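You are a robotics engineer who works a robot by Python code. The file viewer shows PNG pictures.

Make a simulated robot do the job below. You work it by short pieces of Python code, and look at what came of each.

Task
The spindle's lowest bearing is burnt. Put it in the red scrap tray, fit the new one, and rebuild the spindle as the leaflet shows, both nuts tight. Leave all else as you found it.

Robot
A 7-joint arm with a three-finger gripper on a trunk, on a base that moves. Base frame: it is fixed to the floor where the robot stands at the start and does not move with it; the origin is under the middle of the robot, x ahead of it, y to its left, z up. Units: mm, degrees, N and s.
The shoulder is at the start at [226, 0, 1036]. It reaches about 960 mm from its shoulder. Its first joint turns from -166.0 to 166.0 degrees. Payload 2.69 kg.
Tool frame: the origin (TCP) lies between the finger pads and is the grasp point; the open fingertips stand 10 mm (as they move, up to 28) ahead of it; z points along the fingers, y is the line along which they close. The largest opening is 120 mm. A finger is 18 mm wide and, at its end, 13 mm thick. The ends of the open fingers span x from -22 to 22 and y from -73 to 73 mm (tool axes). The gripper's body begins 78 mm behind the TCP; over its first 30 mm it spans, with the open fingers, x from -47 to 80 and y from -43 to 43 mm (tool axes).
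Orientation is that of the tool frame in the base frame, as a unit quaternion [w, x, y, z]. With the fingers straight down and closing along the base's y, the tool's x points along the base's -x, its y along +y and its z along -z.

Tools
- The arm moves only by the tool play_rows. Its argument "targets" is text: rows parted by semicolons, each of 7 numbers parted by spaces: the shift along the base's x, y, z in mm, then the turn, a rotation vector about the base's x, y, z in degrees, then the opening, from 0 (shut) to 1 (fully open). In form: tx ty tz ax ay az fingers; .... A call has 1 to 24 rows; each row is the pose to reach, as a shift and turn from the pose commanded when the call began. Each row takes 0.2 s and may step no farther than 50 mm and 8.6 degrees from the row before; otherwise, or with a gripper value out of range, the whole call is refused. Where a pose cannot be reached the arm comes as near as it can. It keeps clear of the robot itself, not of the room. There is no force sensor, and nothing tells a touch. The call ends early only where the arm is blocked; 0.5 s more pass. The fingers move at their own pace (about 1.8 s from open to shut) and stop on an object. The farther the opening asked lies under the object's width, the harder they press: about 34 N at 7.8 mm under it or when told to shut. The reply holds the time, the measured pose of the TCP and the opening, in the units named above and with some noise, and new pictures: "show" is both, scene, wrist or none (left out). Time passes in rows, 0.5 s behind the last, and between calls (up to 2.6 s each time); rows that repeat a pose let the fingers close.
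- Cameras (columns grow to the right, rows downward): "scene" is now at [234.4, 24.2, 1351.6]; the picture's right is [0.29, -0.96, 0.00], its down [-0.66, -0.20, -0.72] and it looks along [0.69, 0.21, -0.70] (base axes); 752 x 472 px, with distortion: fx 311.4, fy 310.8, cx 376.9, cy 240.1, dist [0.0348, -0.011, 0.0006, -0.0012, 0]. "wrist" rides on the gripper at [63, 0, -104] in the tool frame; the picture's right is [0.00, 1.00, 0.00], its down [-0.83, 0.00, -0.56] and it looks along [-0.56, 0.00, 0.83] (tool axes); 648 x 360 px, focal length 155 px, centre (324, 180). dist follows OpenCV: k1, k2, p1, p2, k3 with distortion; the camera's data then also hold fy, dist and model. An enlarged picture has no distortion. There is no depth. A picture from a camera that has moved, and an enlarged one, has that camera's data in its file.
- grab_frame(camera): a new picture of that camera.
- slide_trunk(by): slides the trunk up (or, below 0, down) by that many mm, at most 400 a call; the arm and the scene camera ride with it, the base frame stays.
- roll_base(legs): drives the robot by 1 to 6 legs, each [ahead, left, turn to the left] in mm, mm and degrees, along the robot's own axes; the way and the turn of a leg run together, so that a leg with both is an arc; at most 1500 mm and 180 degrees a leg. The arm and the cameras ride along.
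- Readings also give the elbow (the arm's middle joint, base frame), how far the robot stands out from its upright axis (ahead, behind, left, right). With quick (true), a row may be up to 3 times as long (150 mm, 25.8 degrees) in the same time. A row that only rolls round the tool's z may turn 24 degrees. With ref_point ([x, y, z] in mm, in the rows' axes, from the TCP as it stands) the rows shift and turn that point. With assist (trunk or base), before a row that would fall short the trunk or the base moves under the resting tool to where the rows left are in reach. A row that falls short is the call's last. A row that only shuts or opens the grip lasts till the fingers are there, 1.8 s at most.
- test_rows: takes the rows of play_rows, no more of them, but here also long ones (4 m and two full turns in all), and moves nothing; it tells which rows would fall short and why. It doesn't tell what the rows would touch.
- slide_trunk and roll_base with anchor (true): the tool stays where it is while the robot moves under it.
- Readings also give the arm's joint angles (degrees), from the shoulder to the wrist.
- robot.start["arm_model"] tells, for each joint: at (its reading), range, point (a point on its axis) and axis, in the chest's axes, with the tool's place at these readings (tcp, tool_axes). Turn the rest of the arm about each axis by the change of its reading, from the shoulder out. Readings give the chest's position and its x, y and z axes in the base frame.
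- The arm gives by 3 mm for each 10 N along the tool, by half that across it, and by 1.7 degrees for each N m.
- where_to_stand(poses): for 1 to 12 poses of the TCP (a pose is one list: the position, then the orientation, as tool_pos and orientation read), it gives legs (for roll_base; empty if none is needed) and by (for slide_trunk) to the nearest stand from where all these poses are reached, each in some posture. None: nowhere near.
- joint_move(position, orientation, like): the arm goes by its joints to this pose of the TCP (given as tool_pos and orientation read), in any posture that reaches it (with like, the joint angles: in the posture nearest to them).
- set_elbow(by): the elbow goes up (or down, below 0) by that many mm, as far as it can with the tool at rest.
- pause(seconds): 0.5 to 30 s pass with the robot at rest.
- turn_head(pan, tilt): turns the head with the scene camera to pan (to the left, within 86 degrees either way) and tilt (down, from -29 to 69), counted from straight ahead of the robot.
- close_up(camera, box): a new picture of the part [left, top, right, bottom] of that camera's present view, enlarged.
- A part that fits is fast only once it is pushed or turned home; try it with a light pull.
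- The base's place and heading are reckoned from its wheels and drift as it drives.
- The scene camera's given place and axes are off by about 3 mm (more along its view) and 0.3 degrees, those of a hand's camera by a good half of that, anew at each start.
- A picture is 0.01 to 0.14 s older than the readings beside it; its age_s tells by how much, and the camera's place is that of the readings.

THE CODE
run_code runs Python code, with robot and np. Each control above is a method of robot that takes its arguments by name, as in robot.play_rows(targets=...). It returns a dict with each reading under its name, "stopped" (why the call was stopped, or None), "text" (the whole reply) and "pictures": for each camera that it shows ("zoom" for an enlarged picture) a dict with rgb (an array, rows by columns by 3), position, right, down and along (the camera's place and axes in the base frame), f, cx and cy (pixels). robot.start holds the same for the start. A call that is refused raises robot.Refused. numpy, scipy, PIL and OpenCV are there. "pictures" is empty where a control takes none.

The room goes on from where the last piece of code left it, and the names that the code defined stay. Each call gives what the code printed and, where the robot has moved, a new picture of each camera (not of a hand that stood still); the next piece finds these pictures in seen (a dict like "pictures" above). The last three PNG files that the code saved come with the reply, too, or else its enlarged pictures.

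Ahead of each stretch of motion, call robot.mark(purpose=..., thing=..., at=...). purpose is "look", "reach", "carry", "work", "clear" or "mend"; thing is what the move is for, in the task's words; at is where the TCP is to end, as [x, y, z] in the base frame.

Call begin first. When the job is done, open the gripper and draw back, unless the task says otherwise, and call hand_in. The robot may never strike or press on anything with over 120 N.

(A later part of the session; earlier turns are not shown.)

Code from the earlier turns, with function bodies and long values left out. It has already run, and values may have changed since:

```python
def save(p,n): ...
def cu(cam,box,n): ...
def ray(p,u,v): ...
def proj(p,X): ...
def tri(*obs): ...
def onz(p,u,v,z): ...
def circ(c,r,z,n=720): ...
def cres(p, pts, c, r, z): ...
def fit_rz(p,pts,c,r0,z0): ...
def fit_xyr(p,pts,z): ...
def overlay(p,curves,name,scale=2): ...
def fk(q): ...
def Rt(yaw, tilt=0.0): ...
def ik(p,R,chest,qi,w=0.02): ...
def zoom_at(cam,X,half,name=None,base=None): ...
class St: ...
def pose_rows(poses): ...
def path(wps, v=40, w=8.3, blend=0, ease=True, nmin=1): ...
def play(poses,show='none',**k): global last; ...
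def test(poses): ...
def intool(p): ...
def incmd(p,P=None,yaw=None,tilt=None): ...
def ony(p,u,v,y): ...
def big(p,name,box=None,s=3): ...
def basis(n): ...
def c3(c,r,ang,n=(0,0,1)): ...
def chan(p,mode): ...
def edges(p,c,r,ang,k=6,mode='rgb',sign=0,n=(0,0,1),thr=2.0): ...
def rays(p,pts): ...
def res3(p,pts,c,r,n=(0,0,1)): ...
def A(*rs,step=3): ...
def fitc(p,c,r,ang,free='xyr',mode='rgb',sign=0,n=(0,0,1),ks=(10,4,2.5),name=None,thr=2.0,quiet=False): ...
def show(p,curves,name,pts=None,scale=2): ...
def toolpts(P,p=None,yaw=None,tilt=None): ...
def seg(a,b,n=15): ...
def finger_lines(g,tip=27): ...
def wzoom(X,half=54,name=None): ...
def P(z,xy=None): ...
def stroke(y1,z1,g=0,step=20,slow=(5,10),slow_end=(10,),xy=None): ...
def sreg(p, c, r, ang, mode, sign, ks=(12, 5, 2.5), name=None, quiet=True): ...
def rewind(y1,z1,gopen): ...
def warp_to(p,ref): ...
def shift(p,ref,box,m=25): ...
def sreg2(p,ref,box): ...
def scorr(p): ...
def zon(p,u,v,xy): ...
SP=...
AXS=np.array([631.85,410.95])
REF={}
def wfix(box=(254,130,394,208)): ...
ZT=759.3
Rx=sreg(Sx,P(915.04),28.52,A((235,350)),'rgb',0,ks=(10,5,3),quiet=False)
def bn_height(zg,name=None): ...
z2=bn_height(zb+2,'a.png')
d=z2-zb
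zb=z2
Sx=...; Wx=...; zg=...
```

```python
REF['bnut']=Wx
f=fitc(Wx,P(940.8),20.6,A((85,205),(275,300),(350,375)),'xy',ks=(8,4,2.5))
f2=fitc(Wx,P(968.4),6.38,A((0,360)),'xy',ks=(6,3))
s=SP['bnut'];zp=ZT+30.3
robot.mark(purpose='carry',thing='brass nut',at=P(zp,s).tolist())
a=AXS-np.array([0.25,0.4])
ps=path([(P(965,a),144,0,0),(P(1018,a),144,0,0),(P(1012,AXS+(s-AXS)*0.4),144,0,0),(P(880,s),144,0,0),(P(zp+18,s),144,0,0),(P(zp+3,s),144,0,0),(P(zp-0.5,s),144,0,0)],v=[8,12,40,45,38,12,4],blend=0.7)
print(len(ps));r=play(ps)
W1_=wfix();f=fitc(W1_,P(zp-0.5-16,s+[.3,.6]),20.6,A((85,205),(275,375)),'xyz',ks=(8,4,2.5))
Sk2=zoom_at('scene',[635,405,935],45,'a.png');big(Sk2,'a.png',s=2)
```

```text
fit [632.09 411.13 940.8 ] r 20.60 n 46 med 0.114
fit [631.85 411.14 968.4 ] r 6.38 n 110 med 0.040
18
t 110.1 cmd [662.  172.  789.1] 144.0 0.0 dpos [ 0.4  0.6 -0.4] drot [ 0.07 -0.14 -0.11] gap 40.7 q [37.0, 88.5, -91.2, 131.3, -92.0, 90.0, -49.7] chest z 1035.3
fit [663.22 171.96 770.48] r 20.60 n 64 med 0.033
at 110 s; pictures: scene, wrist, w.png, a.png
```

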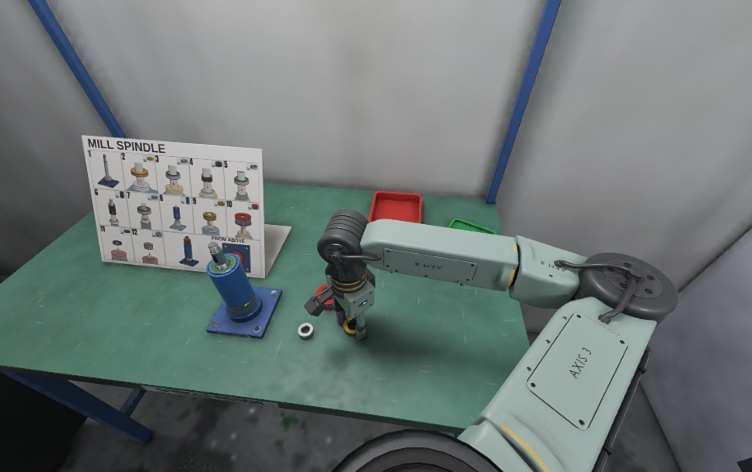

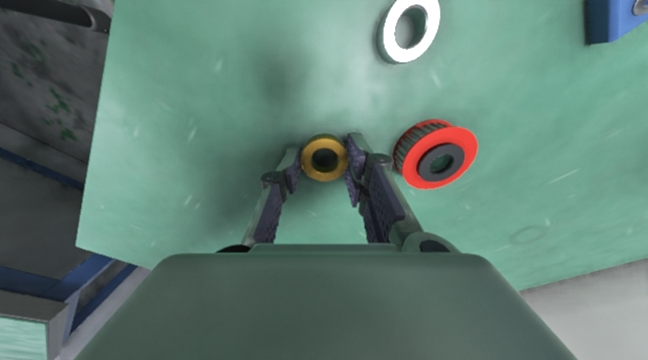

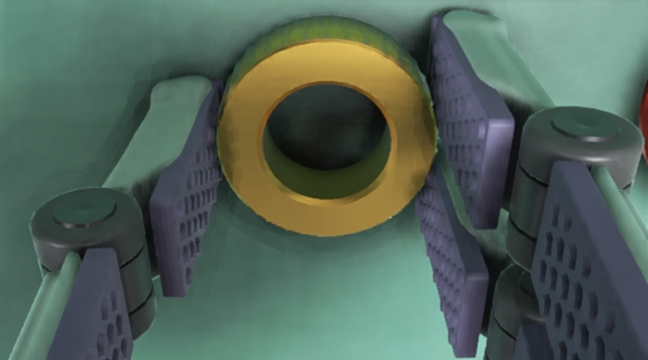

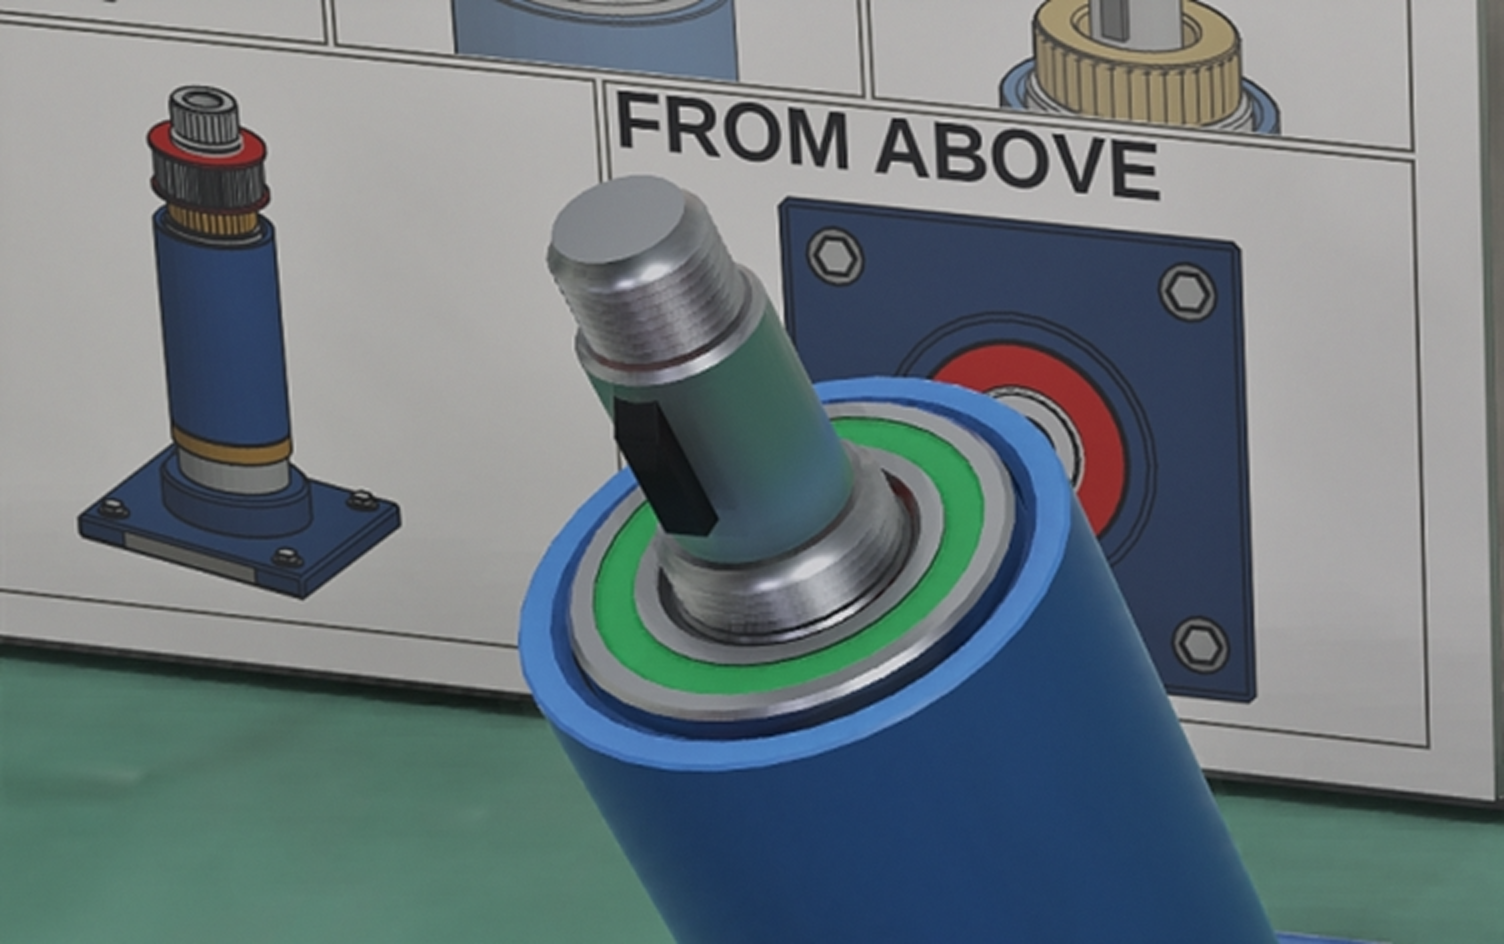

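```python
Wv=incmd(cu('wrist',[370,105,500,200],'w.png'))
fitc(Wv,[712.18,250.59,782.8],27.5,A((0,360)),'xyz','red',-1,ks=(14,5,2.5))
robot.mark(purpose='clear',thing='brass nut',at=P(830,s).tolist())
r=play([(P(zp-0.3,s),144,0,56)])
W2_=wfix();f=fitc(W2_,[663.2,172,770.6],20.6,A((0,360)),'xyz',ks=(8,4,2.5));REF['bnut_down']=W2_
a=AXS-np.array([0.3,0.6])
robot.mark(purpose='reach',thing='blue housing',at=P(911.5,a).tolist())
ps=path([(P(850,s),144,0,60),(P(1000,s+[-8,90]),144,0,72),(P(1020,a-[-3,30]),144,0,74),(P(1000,a),144,0,74),(P(911.5,a),144,0,72)],v=[35,45,40,22,24],blend=0.7)
print(len(ps));r=play(ps)
Wh=wfix((244,125,404,214))
fitc(Wh,P(968.7),6.38,A((0,360)),'xy',ks=(6,3))
fitc(Wh,P(915),28.5,A((60,230)),'xyz',ks=(10,4,2.5),name='a.png')
```

```text
fit [711.86 248.87 782.18] r 27.50 n 120 med 0.038
t 110.6 cmd [662.  172.  789.3] 144 0 dpos [ 0.5  0.6 -0.7] drot [ 0.07 -0.14 -0.11] gap 55.9 q [37.0, 88.5, -91.2, 131.3, -92.0, 90.0, -49.7] chest z 1035.4
fit [663.09 171.96 770.7 ] r 20.60 n 112 med 0.049
15
t 114.2 cmd [631.55 410.35 911.5 ] 144.0 0.0 dpos [1.05 1.45 0.6 ] drot [-0.14 -0.07 -0.11] gap 72.4 q [-3.4, 105.1, -86.2, 100.6, -74.5, 91.0, -39.3] chest z 1034.8
fit [631.85 410.95 968.7 ] r 6.38 n 0 med nan
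fit [633.1  410.53 913.6 ] r 28.50 n 53 med 0.036
at 114 s; pictures: scene, wrist, w.png, a.png
```

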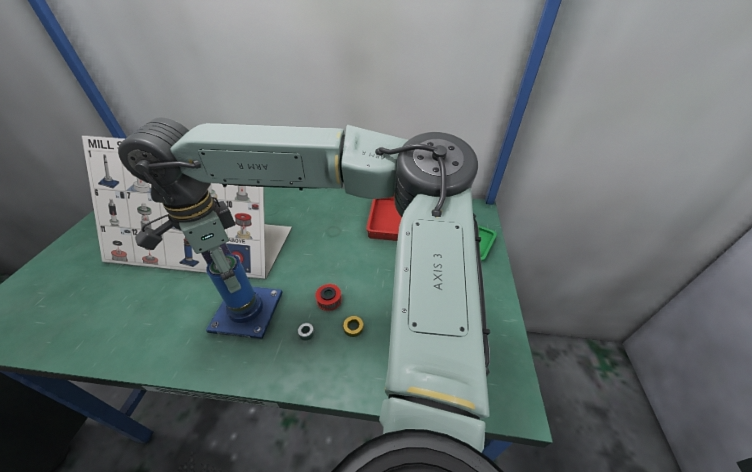

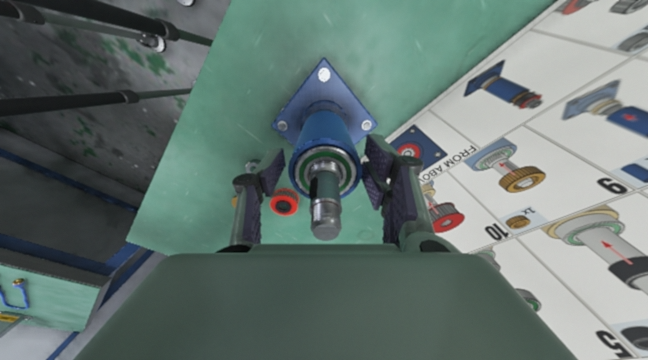

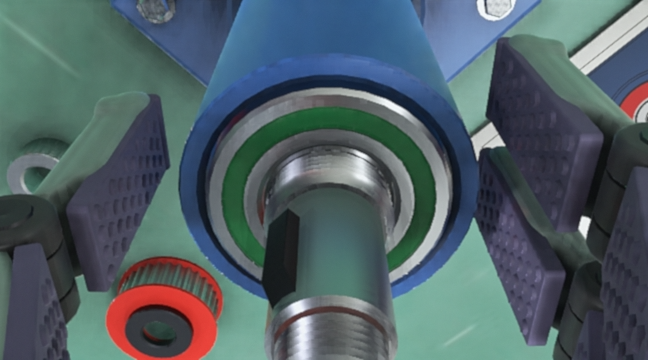

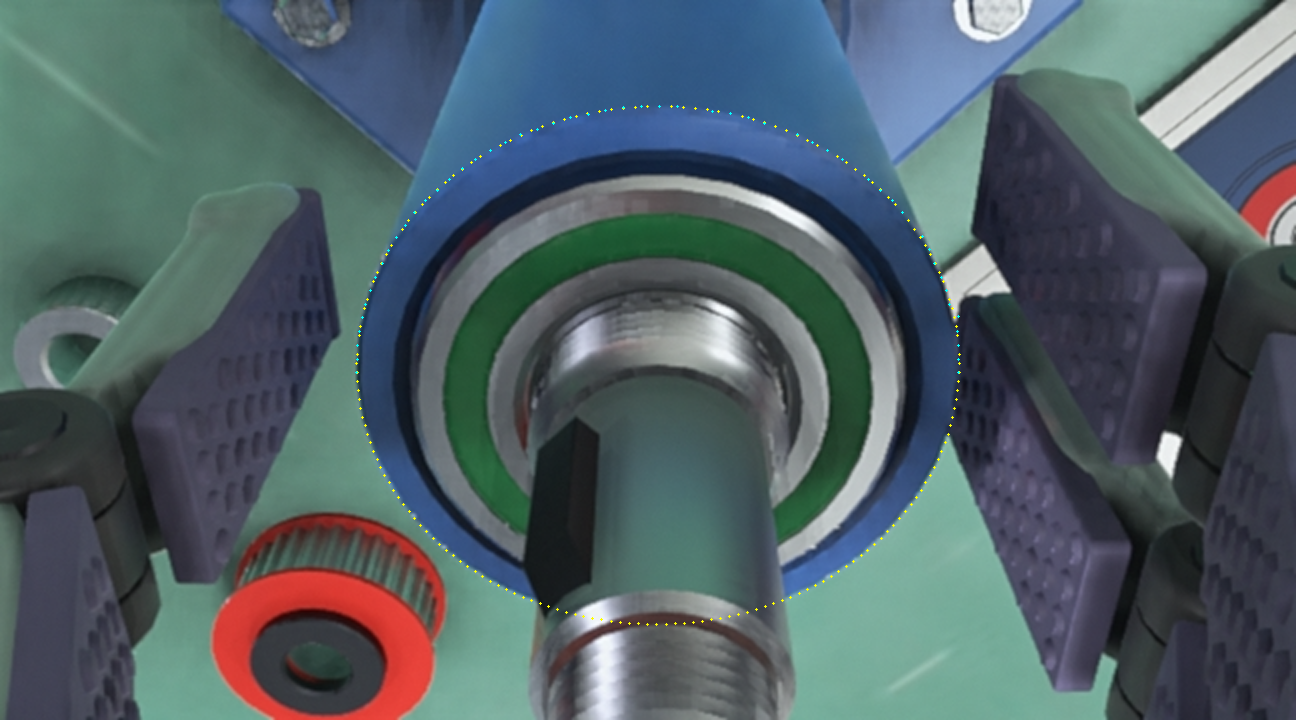

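```python
fitc(Wh,P(917),20,A((15,275)),'zr','green',-1,ks=(8,4,2.5))
fitc(Wh,P(917),20,A((15,275)),'xyr','green',-1,ks=(8,4,2.5))
fitc(Wh,P(917),16,A((30,260)),'xyr','green',1,ks=(8,4,2.5))
fitc(Wh,P(915),28.3,A((15,275)),'xyr',ks=(6,4,2.5))
r=play([(P(911.5,a),144,0,0)])
BOX=(244,125,404,214)
REF['housing']=wfix(BOX)
fitc(REF['housing'],P(917),20,A((15,275)),'xyr','green',-1,ks=(8,4,2.5))
fitc(REF['housing'],P(915),28.3,A((90,200),(-10,30),(260,300)),'xyr',ks=(6,4,2.5))
robot.mark(purpose='carry',thing='blue housing',at=P(857,SP['housing']).tolist())
r=play(path([(P(925,a),144,0,0),(P(1080,a),144,0,0)],v=[8,18]))
REF['housing_up']=wfix(BOX);save(REF['housing_up'],'b.png')
fitc(REF['housing_up'],P(915+168.5),28.3,A((90,200),(-80,30)),'xyr',ks=(6,4,2.5))
REF['housing_scene']=zoom_at('scene',[635,405,985],60,'c.png')
Sst=zoom_at('scene',[635,405,870],75,'a.png');big(Sst,'a.png',s=2)
```

```text
fit [631.85 410.95 917.99] r 19.64 n 87 med 0.244
fit [632.47 410.92 917.  ] r 19.73 n 87 med 0.042
fit [632.6  410.91 917.  ] r 15.93 n 77 med 0.003
fit [632.28 411.09 915.  ] r 28.01 n 85 med 0.045
t 115.6 cmd [631.55 410.35 911.5 ] 144 0 dpos [1.15 1.05 0.9 ] drot [-0.18 -0.18 -0.25] gap 56.1 q [-3.3, 105.1, -86.1, 100.7, -74.5, 91.0, -39.2] chest z 1034.8
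fit [632.32 411.35 917.  ] r 19.68 n 87 med 0.041
fit [631.61 410.47 915.  ] r 27.95 n 55 med 0.032
t 118.4 cmd [ 631.55  410.35 1080.  ] 144.0 0.0 dpos [1.35 0.75 2.  ] drot [-0.07 -0.22 -0.25] gap 56.1 q [-6.1, 116.9, -75.1, 86.1, -63.4, 105.2, -44.5] chest z 1034.8
fit [ 631.61  410.46 1083.5 ] r 27.96 n 68 med 0.028
at 118 s; pictures: scene, wrist, b.png, c.png, a.png
```

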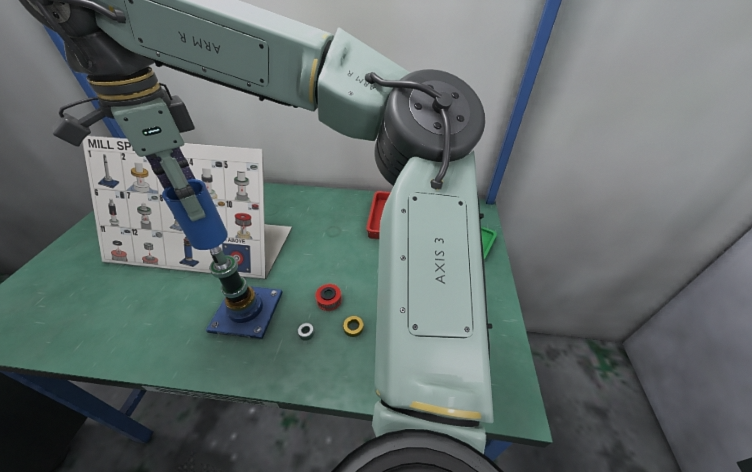

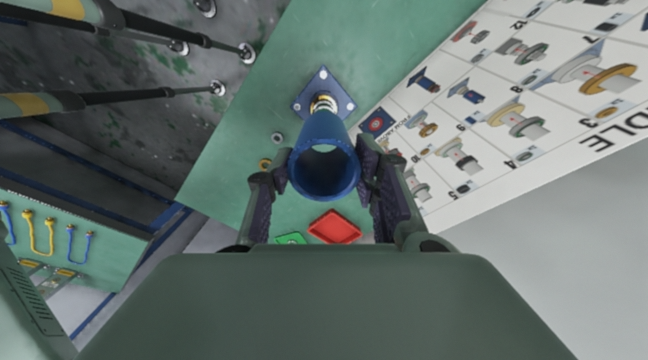

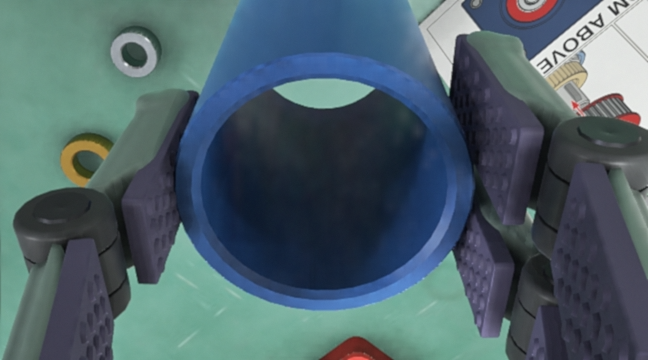

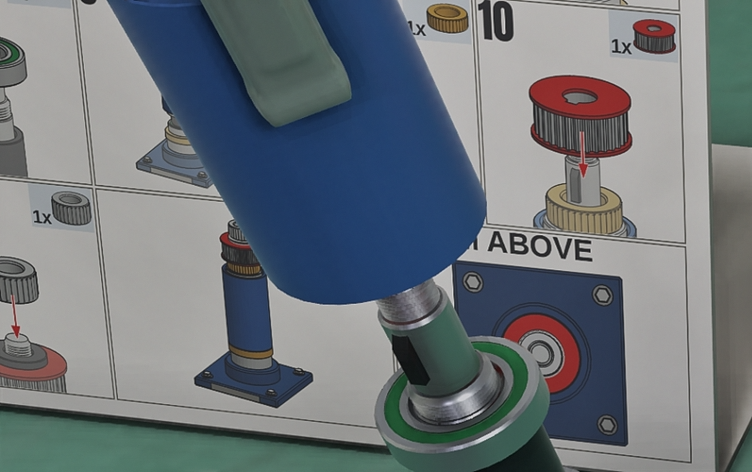

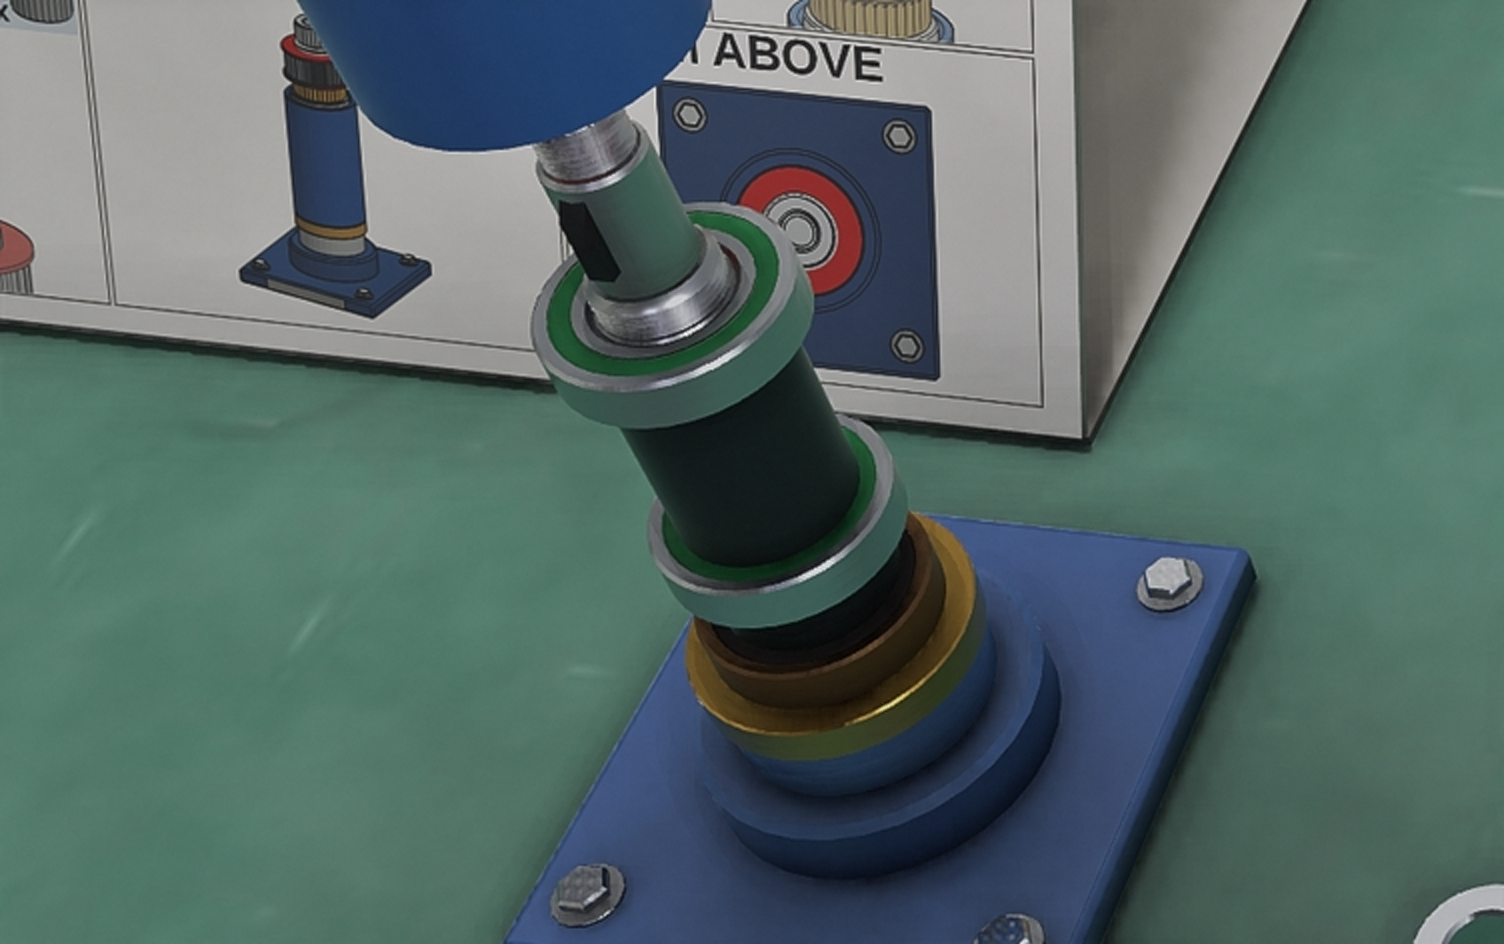

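```python
Rs=sreg(Sst,P(917.2),19.7,A((140,350)),'green',-1,ks=(8,4,2.5),quiet=False)
fitc(Rs,P(983.5),28,A((160,310)),'z','blue',-1,ks=(10,4,2.5))
for nm,z,r_,ang in[('b7 bottom',905.2,23.5,(170,300)),('b5 seal',858,19.7,(160,320)),('b5 bottom',846,23.5,(190,290)),('b3 top',827,23.3,(190,310)),('b3 bottom',815,23.5,(180,300)),('ring top',815,28.3,(170,320)),('ring bot',805,28.5,(190,300)),('boss bottom',772,35.5,(180,300))]:
    print(nm,end=' ');fitc(Rs,P(z),r_,A(ang),'z',ks=(5,3,2))
show(Rs,[c3(P(z),r_,A((150,330),step=4)) for z,r_ in[(917.2,23.5),(905.2,23.5),(858,23.5),(846,23.5),(858,16.5),(828,23.5),(816,23.5),(816,28.5),(806,28.5)]],'a.png')
```

```text
reg [-4.22  5.43 -2.68] 70 0.092
fit [631.85 410.95 983.09] r 28.00 n 48 med 0.225
b7 bottom fit [631.85 410.95 907.04] r 23.50 n 43 med 0.108
b5 seal fit [631.85 410.95 855.98] r 19.70 n 37 med 0.134
b5 bottom fit [631.85 410.95 846.03] r 23.50 n 34 med 0.024
b3 top fit [631.85 410.95 830.46] r 23.30 n 37 med 0.060
b3 bottom fit [631.85 410.95 810.55] r 23.50 n 26 med 0.301
ring top fit [631.85 410.95 816.29] r 28.30 n 37 med 0.040
ring bot fit [631.85 410.95 808.  ] r 28.50 n 37 med 0.009
boss bottom fit [631.85 410.95 774.53] r 35.50 n 39 med 0.102
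at 118 s; pictures: a.png
```

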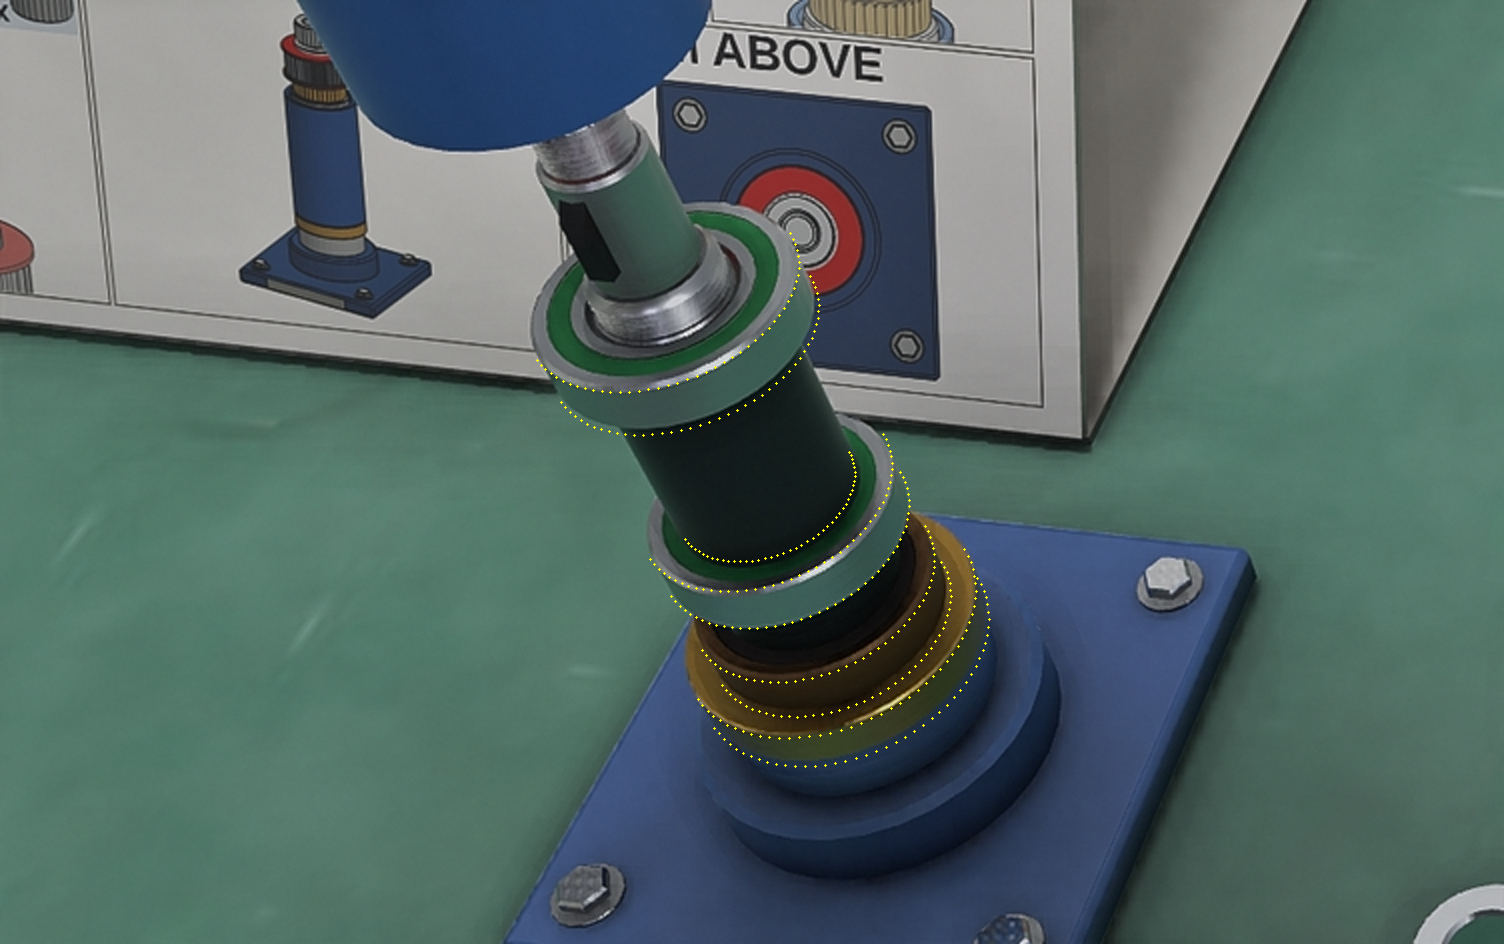

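```python
s=SP['housing'];zp=856.0
ps=path([(P(1080,a+(s-a)*0.45),144,0,0),(P(960,s),144,0,0),(P(zp+18,s),144,0,0),(P(zp+4,s),144,0,0),(P(zp,s),144,0,0)],v=[35,42,38,12,4],blend=0.9)
print(len(ps));r=play(ps)
W1_=wfix(BOX);fitc(W1_,P(zp+3.5,s),27.96,A((90,200),(-80,30)),'xyz',ks=(6,4,2.5))
robot.mark(purpose='clear',thing='blue housing',at=P(910,s).tolist())
r=play([(P(zp+.3,s),144,0,72)])
W2_=wfix(BOX);REF['housing_down']=W2_;fitc(W2_,P(zp+3.5,s),27.96,A((0,360)),'xyz',ks=(6,4,2.5))
a=AXS+np.array([0.2,0.0])
robot.mark(purpose='reach',thing='top bearing',at=P(934,a).tolist())
ps=path([(P(915,s),144,0,72),(P(1010,s+(a-s)*0.45),144,0,68),(P(1018,a+[25,-14]),144,0,64),(P(1000,a),144,0,64),(P(934,a),144,0,62)],v=[30,45,40,22,22],blend=0.7)
print(len(ps));r=play(ps)
Wh=wfix(BOX)
fitc(Wh,P(917),19.7,A((15,275)),'xyz','green',-1,ks=(8,4,2.5))
fitc(Wh,P(968.7),6.38,A((0,360)),'xy',ks=(6,3),name='a.png')
```

```text
13
t 121.2 cmd [850. 290. 856.] 144.0 0.0 dpos [ 1.2  1.  -0.2] drot [ 0.07 -0.14 -0.22] gap 56.1 q [11.8, 96.2, -88.8, 83.1, -84.2, 91.9, -72.4] chest z 1034.8
fit [849.89 290.11 859.91] r 27.96 n 73 med 0.060
t 122.0 cmd [850.  290.  856.3] 144 0 dpos [ 1.1 -0.1  0.4] drot [ 0.07 -0.14 -0.25] gap 71.9 q [11.9, 96.2, -88.7, 83.2, -84.1, 91.9, -72.4] chest z 1034.9
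fit [851.05 290.39 859.4 ] r 27.96 n 112 med 0.071
14
t 125.2 cmd [632.05 410.95 934.  ] 144.0 0.0 dpos [2.95 0.35 0.4 ] drot [-0.26  0.32 -0.  ] gap 62.8 q [-3.7, 105.9, -84.0, 99.0, -73.1, 93.5, -40.0] chest z 1034.8
fit [631.93 410.92 918.43] r 19.70 n 87 med 0.004
fit [632.33 410.52 968.7 ] r 6.38 n 115 med 0.041
at 125 s; pictures: scene, wrist, w.png, a.png
```

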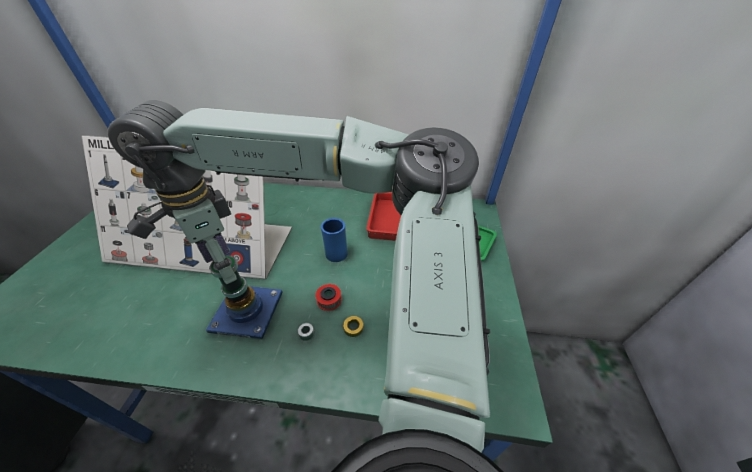

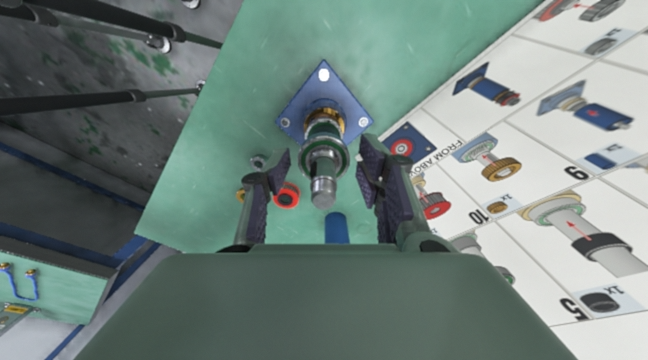

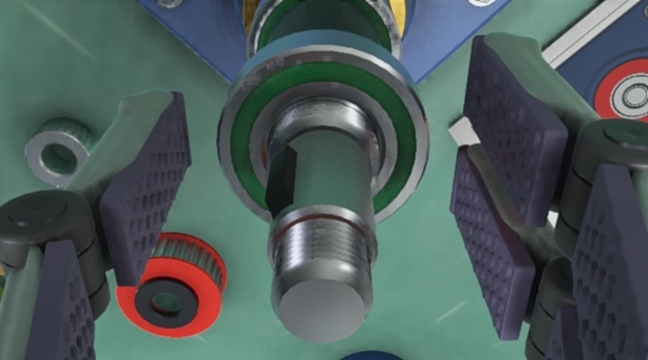

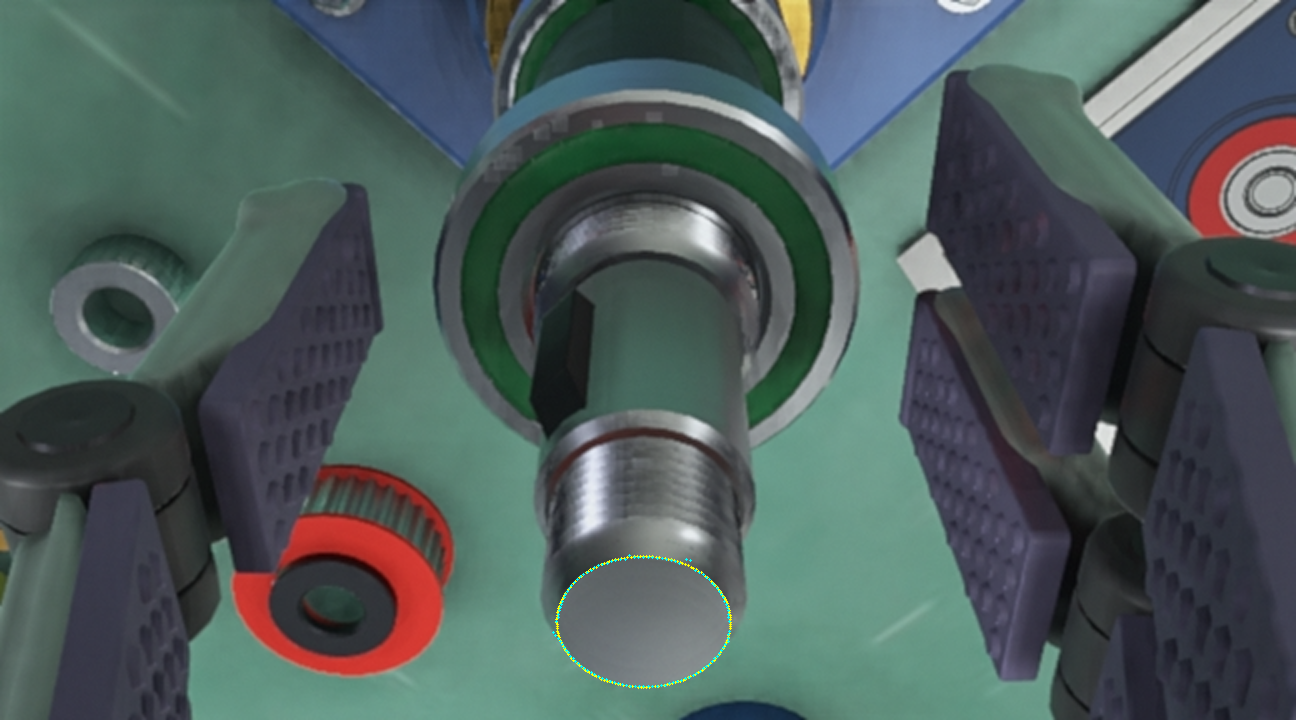

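```python
a=AXS.copy()
r=play([(P(934.3,a),144,0,55),(P(934.3,a),144,0,0)])
REF['b7']=wfix(BOX)
f=fitc(REF['b7'],P(917.7),19.72,A((15,275)),'xyz','green',-1,ks=(8,4,2.5))
fitc(REF['b7'],P(969.3),6.38,A((0,360)),'xy',ks=(6,3))
hb=934.3-(f[0][2]-12);print('bottom under TCP',hb)
s=SP['b7'];zp=ZT+hb
robot.mark(purpose='carry',thing='top bearing',at=P(zp,s).tolist())
ps=path([(P(945,a),144,0,0),(P(1018,a),144,0,0),(P(1012,a+(s-a)*0.35+[-15,-10]),144,0,0),(P(900,s),144,0,0),(P(zp+18,s),144,0,0),(P(zp+3,s),144,0,0),(P(zp-0.5,s),144,0,0)],v=[8,14,40,45,38,12,4],blend=0.7)
print(len(ps));r=play(ps)
W1_=wfix(BOX);f=fitc(W1_,P(ZT+11.5,s),19.72,A((0,360)),'xyz','green',-1,ks=(8,4,2.5))
robot.mark(purpose='clear',thing='top bearing',at=P(830,s).tolist())
r=play([(P(zp-.3,s),144,0,62)])
W2_=wfix(BOX);REF['b7_down']=W2_;f=fitc(W2_,P(ZT+12,s),19.72,A((0,360)),'xyz','green',-1,ks=(8,4,2.5));POS={'b7':f[0]}
Sk3=zoom_at('scene',[635,405,890],70,'a.png');big(Sk3,'a.png',s=2)
```

```text
t 126.6 cmd [631.85 410.95 934.3 ] 144 0 dpos [3.25 0.35 0.5 ] drot [-0.04 -0.11 -0.  ] gap 45.7 q [-3.6, 106.0, -83.9, 99.2, -73.3, 93.4, -39.9] chest z 1034.8
fit [631.68 411.19 918.2 ] r 19.72 n 87 med 0.003
fit [631.59 411.09 969.3 ] r 6.38 n 118 med 0.100
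bottom under TCP 28.095782198292454
20
t 130.8 cmd [790.  192.  786.9] 144.0 0.0 dpos [1.1 0.6 0.6] drot [-0.  0. -0.] gap 45.7 q [29.9, 90.7, -92.4, 106.8, -90.1, 87.5, -67.1] chest z 1034.9
fit [789.87 192.2  770.61] r 19.72 n 120 med 0.049
t 131.6 cmd [790.  192.  787.1] 144 0 dpos [ 1.6  0.3 -1.2] drot [-0.  0. -0.] gap 61.9 q [29.9, 90.7, -92.5, 106.8, -90.2, 87.5, -67.1] chest z 1034.8
fit [789.97 192.33 771.72] r 19.72 n 120 med 0.046
at 132 s; pictures: scene, wrist, w.png, a.png
```

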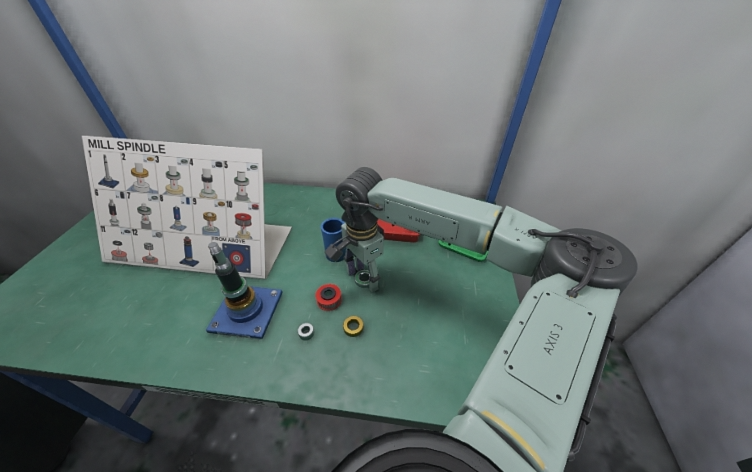

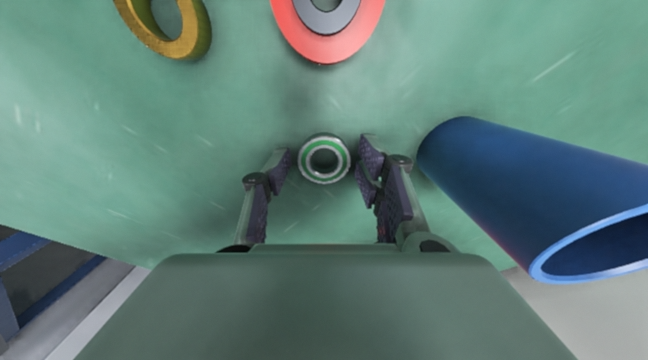

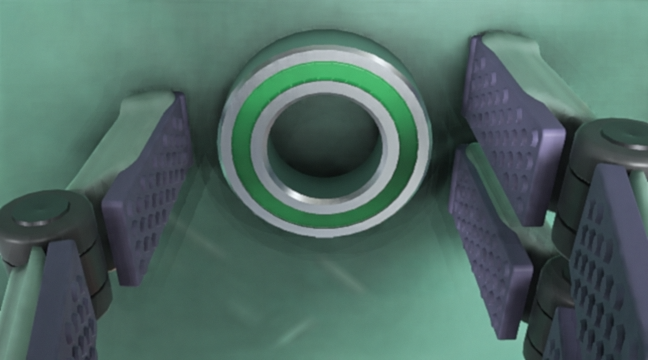

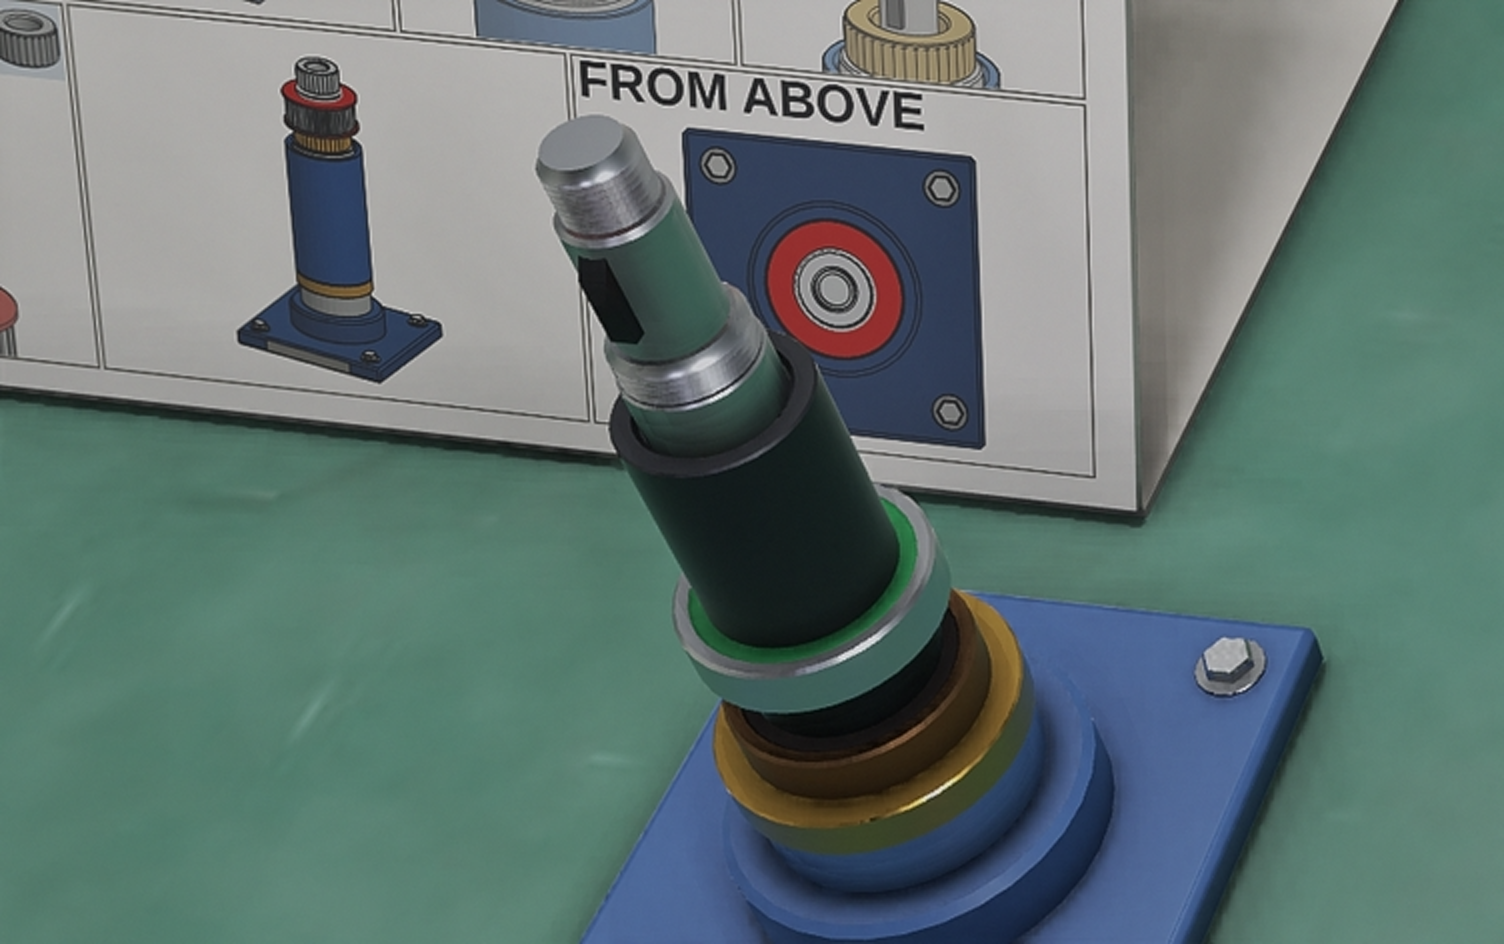

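```python
ZT=759.6
a=AXS.copy()
robot.mark(purpose='reach',thing='long spacer',at=P(912,a).tolist())
ps=path([(P(880,s),144,0,62),(P(1010,s+(a-s)*0.5+[-15,-10]),144,0,54),(P(1018,a+[16,-24]),144,0,50),(P(1000,a),144,0,50),(P(912,a),144,0,48)],v=[35,45,40,22,22],blend=0.7)
print(len(ps));r=play(ps)
Wh=wfix((244,100,404,190));big(Wh,'a.png',s=2)
Wh2=wfix((244,160,404,250))
fitc(Wh2,P(969.3),6.38,A((0,360)),'xy',ks=(6,3))
fitc(Wh,P(857),19.72,A((70,220)),'xyz','green',-1,ks=(8,4,2.5))
fitc(Wh,P(905.7),16.4,A((50,240)),'zr',ks=(8,4,2.5),name='b.png')
```

```text
17
t 135.4 cmd [631.85 410.95 912.  ] 144.0 0.0 dpos [1.25 0.45 0.  ] drot [-0.18  0.18 -0.11] gap 48.6 q [-3.4, 105.3, -86.4, 100.2, -74.2, 90.9, -39.7] chest z 1034.8
fit [631.62 411.34 969.3 ] r 6.38 n 36 med 0.054
fit [631.2  411.26 856.55] r 19.72 n 50 med 0.002
fit [631.85 410.95 905.78] r 16.99 n 54 med 0.170
at 135 s; pictures: scene, wrist, a.png, w.png, b.png
```

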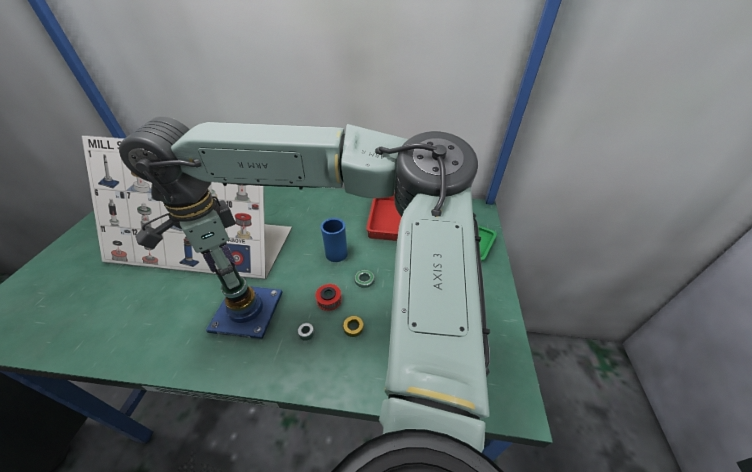

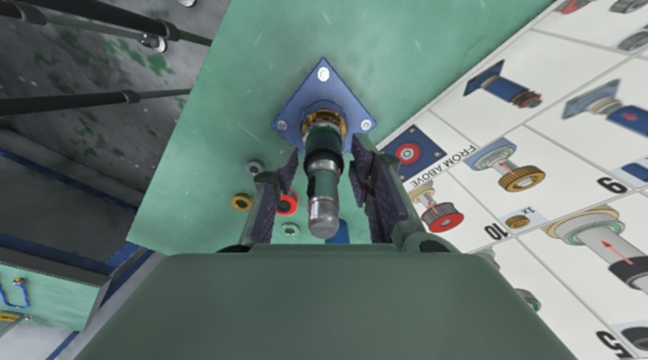

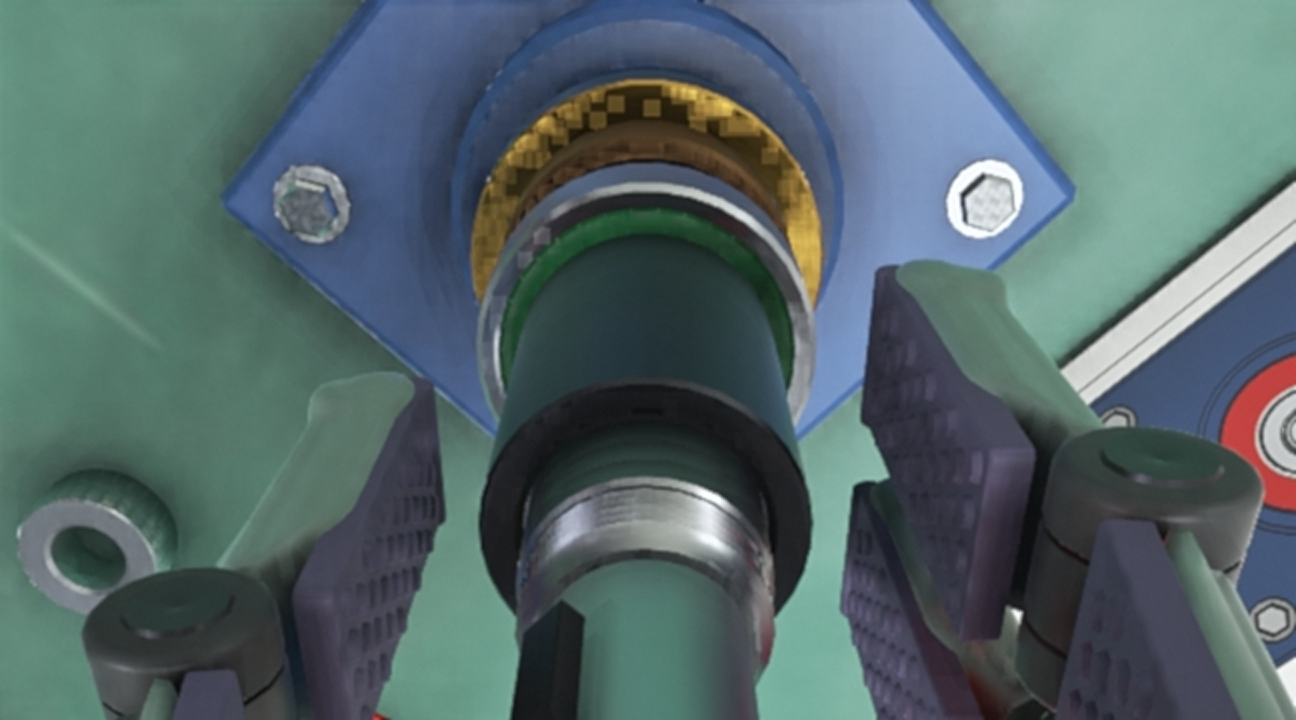

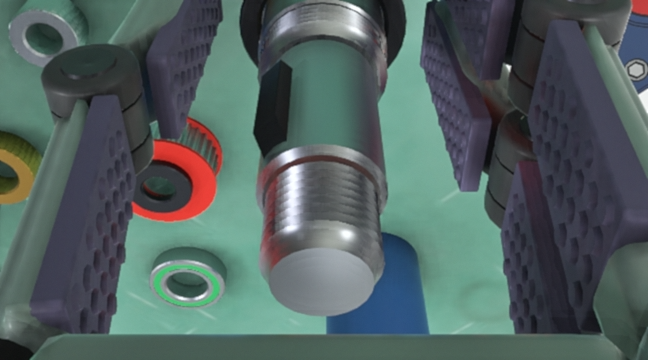

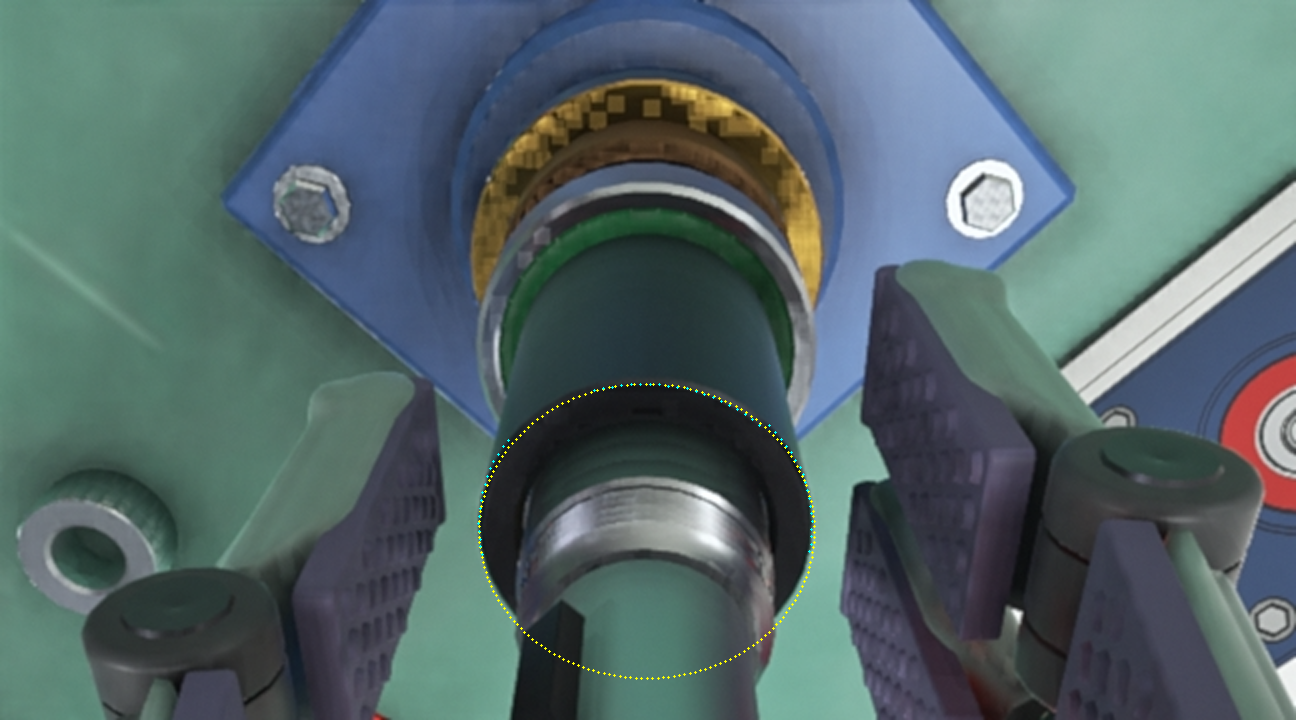

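```python
r=play([(P(912,a),144,0,0)])
REF['long']=wfix(BOX)
fitc(REF['long'],P(905.7),17,A((50,240)),'xyr',ks=(8,4,2.5))
s=SP['long'];zp=815.9
robot.mark(purpose='carry',thing='long spacer',at=P(zp,s).tolist())
ps=path([(P(925,a),144,0,0),(P(1046,a),144,0,0),(P(1040,a+(s-a)*0.35),144,0,0),(P(920,s),144,0,0),(P(zp+18,s),144,0,0),(P(zp+3,s),144,0,0),(P(zp-0.7,s),144,0,0)],v=[9,17,40,45,38,12,4],blend=0.7)
print(len(ps));r=play(ps)
W1_=wfix(BOX);REF['long_held']=W1_;f=fitc(W1_,P(zp-0.7-6.3,s),17,A((0,360)),'xyr',ks=(8,4,2.5))
robot.mark(purpose='clear',thing='long spacer',at=P(870,s).tolist())
r=play([(P(zp-.3,s),144,0,50)])
W2_=wfix(BOX);REF['long_down']=W2_;f=fitc(W2_,P(ZT+50,s),17,A((0,360)),'xyr',ks=(8,4,2.5),name='b.png');POS['long']=f[0]
Sk4=zoom_at('scene',[635,405,890],70,'a.png');big(Sk4,'a.png',s=2)
```

```text
t 136.4 cmd [631.85 410.95 912.  ] 144 0 dpos [1.05 0.45 0.  ] drot [-0.18  0.18 -0.11] gap 33.9 q [-3.4, 105.3, -86.4, 100.3, -74.2, 90.9, -39.7] chest z 1034.8
fit [631.65 410.7  905.7 ] r 16.88 n 50 med 0.111
23
t 141.2 cmd [745.  110.  815.2] 144.0 0.0 dpos [1.3 0.4 0.2] drot [-0.    0.   -0.11] gap 33.9 q [45.0, 92.5, -88.9, 120.9, -87.3, 89.7, -68.0] chest z 1035.7
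fit [744.82 110.25 808.9 ] r 16.57 n 106 med 0.040
t 142.0 cmd [745.  110.  815.6] 144 0 dpos [ 1.3  0.4 -0.5] drot [-0.    0.   -0.11] gap 50.3 q [45.0, 92.5, -88.9, 120.9, -87.4, 89.7, -68.0] chest z 1035.7
fit [744.58 110.56 809.6 ] r 16.85 n 96 med 0.029
at 142 s; pictures: scene, wrist, w.png, b.png, a.png
```

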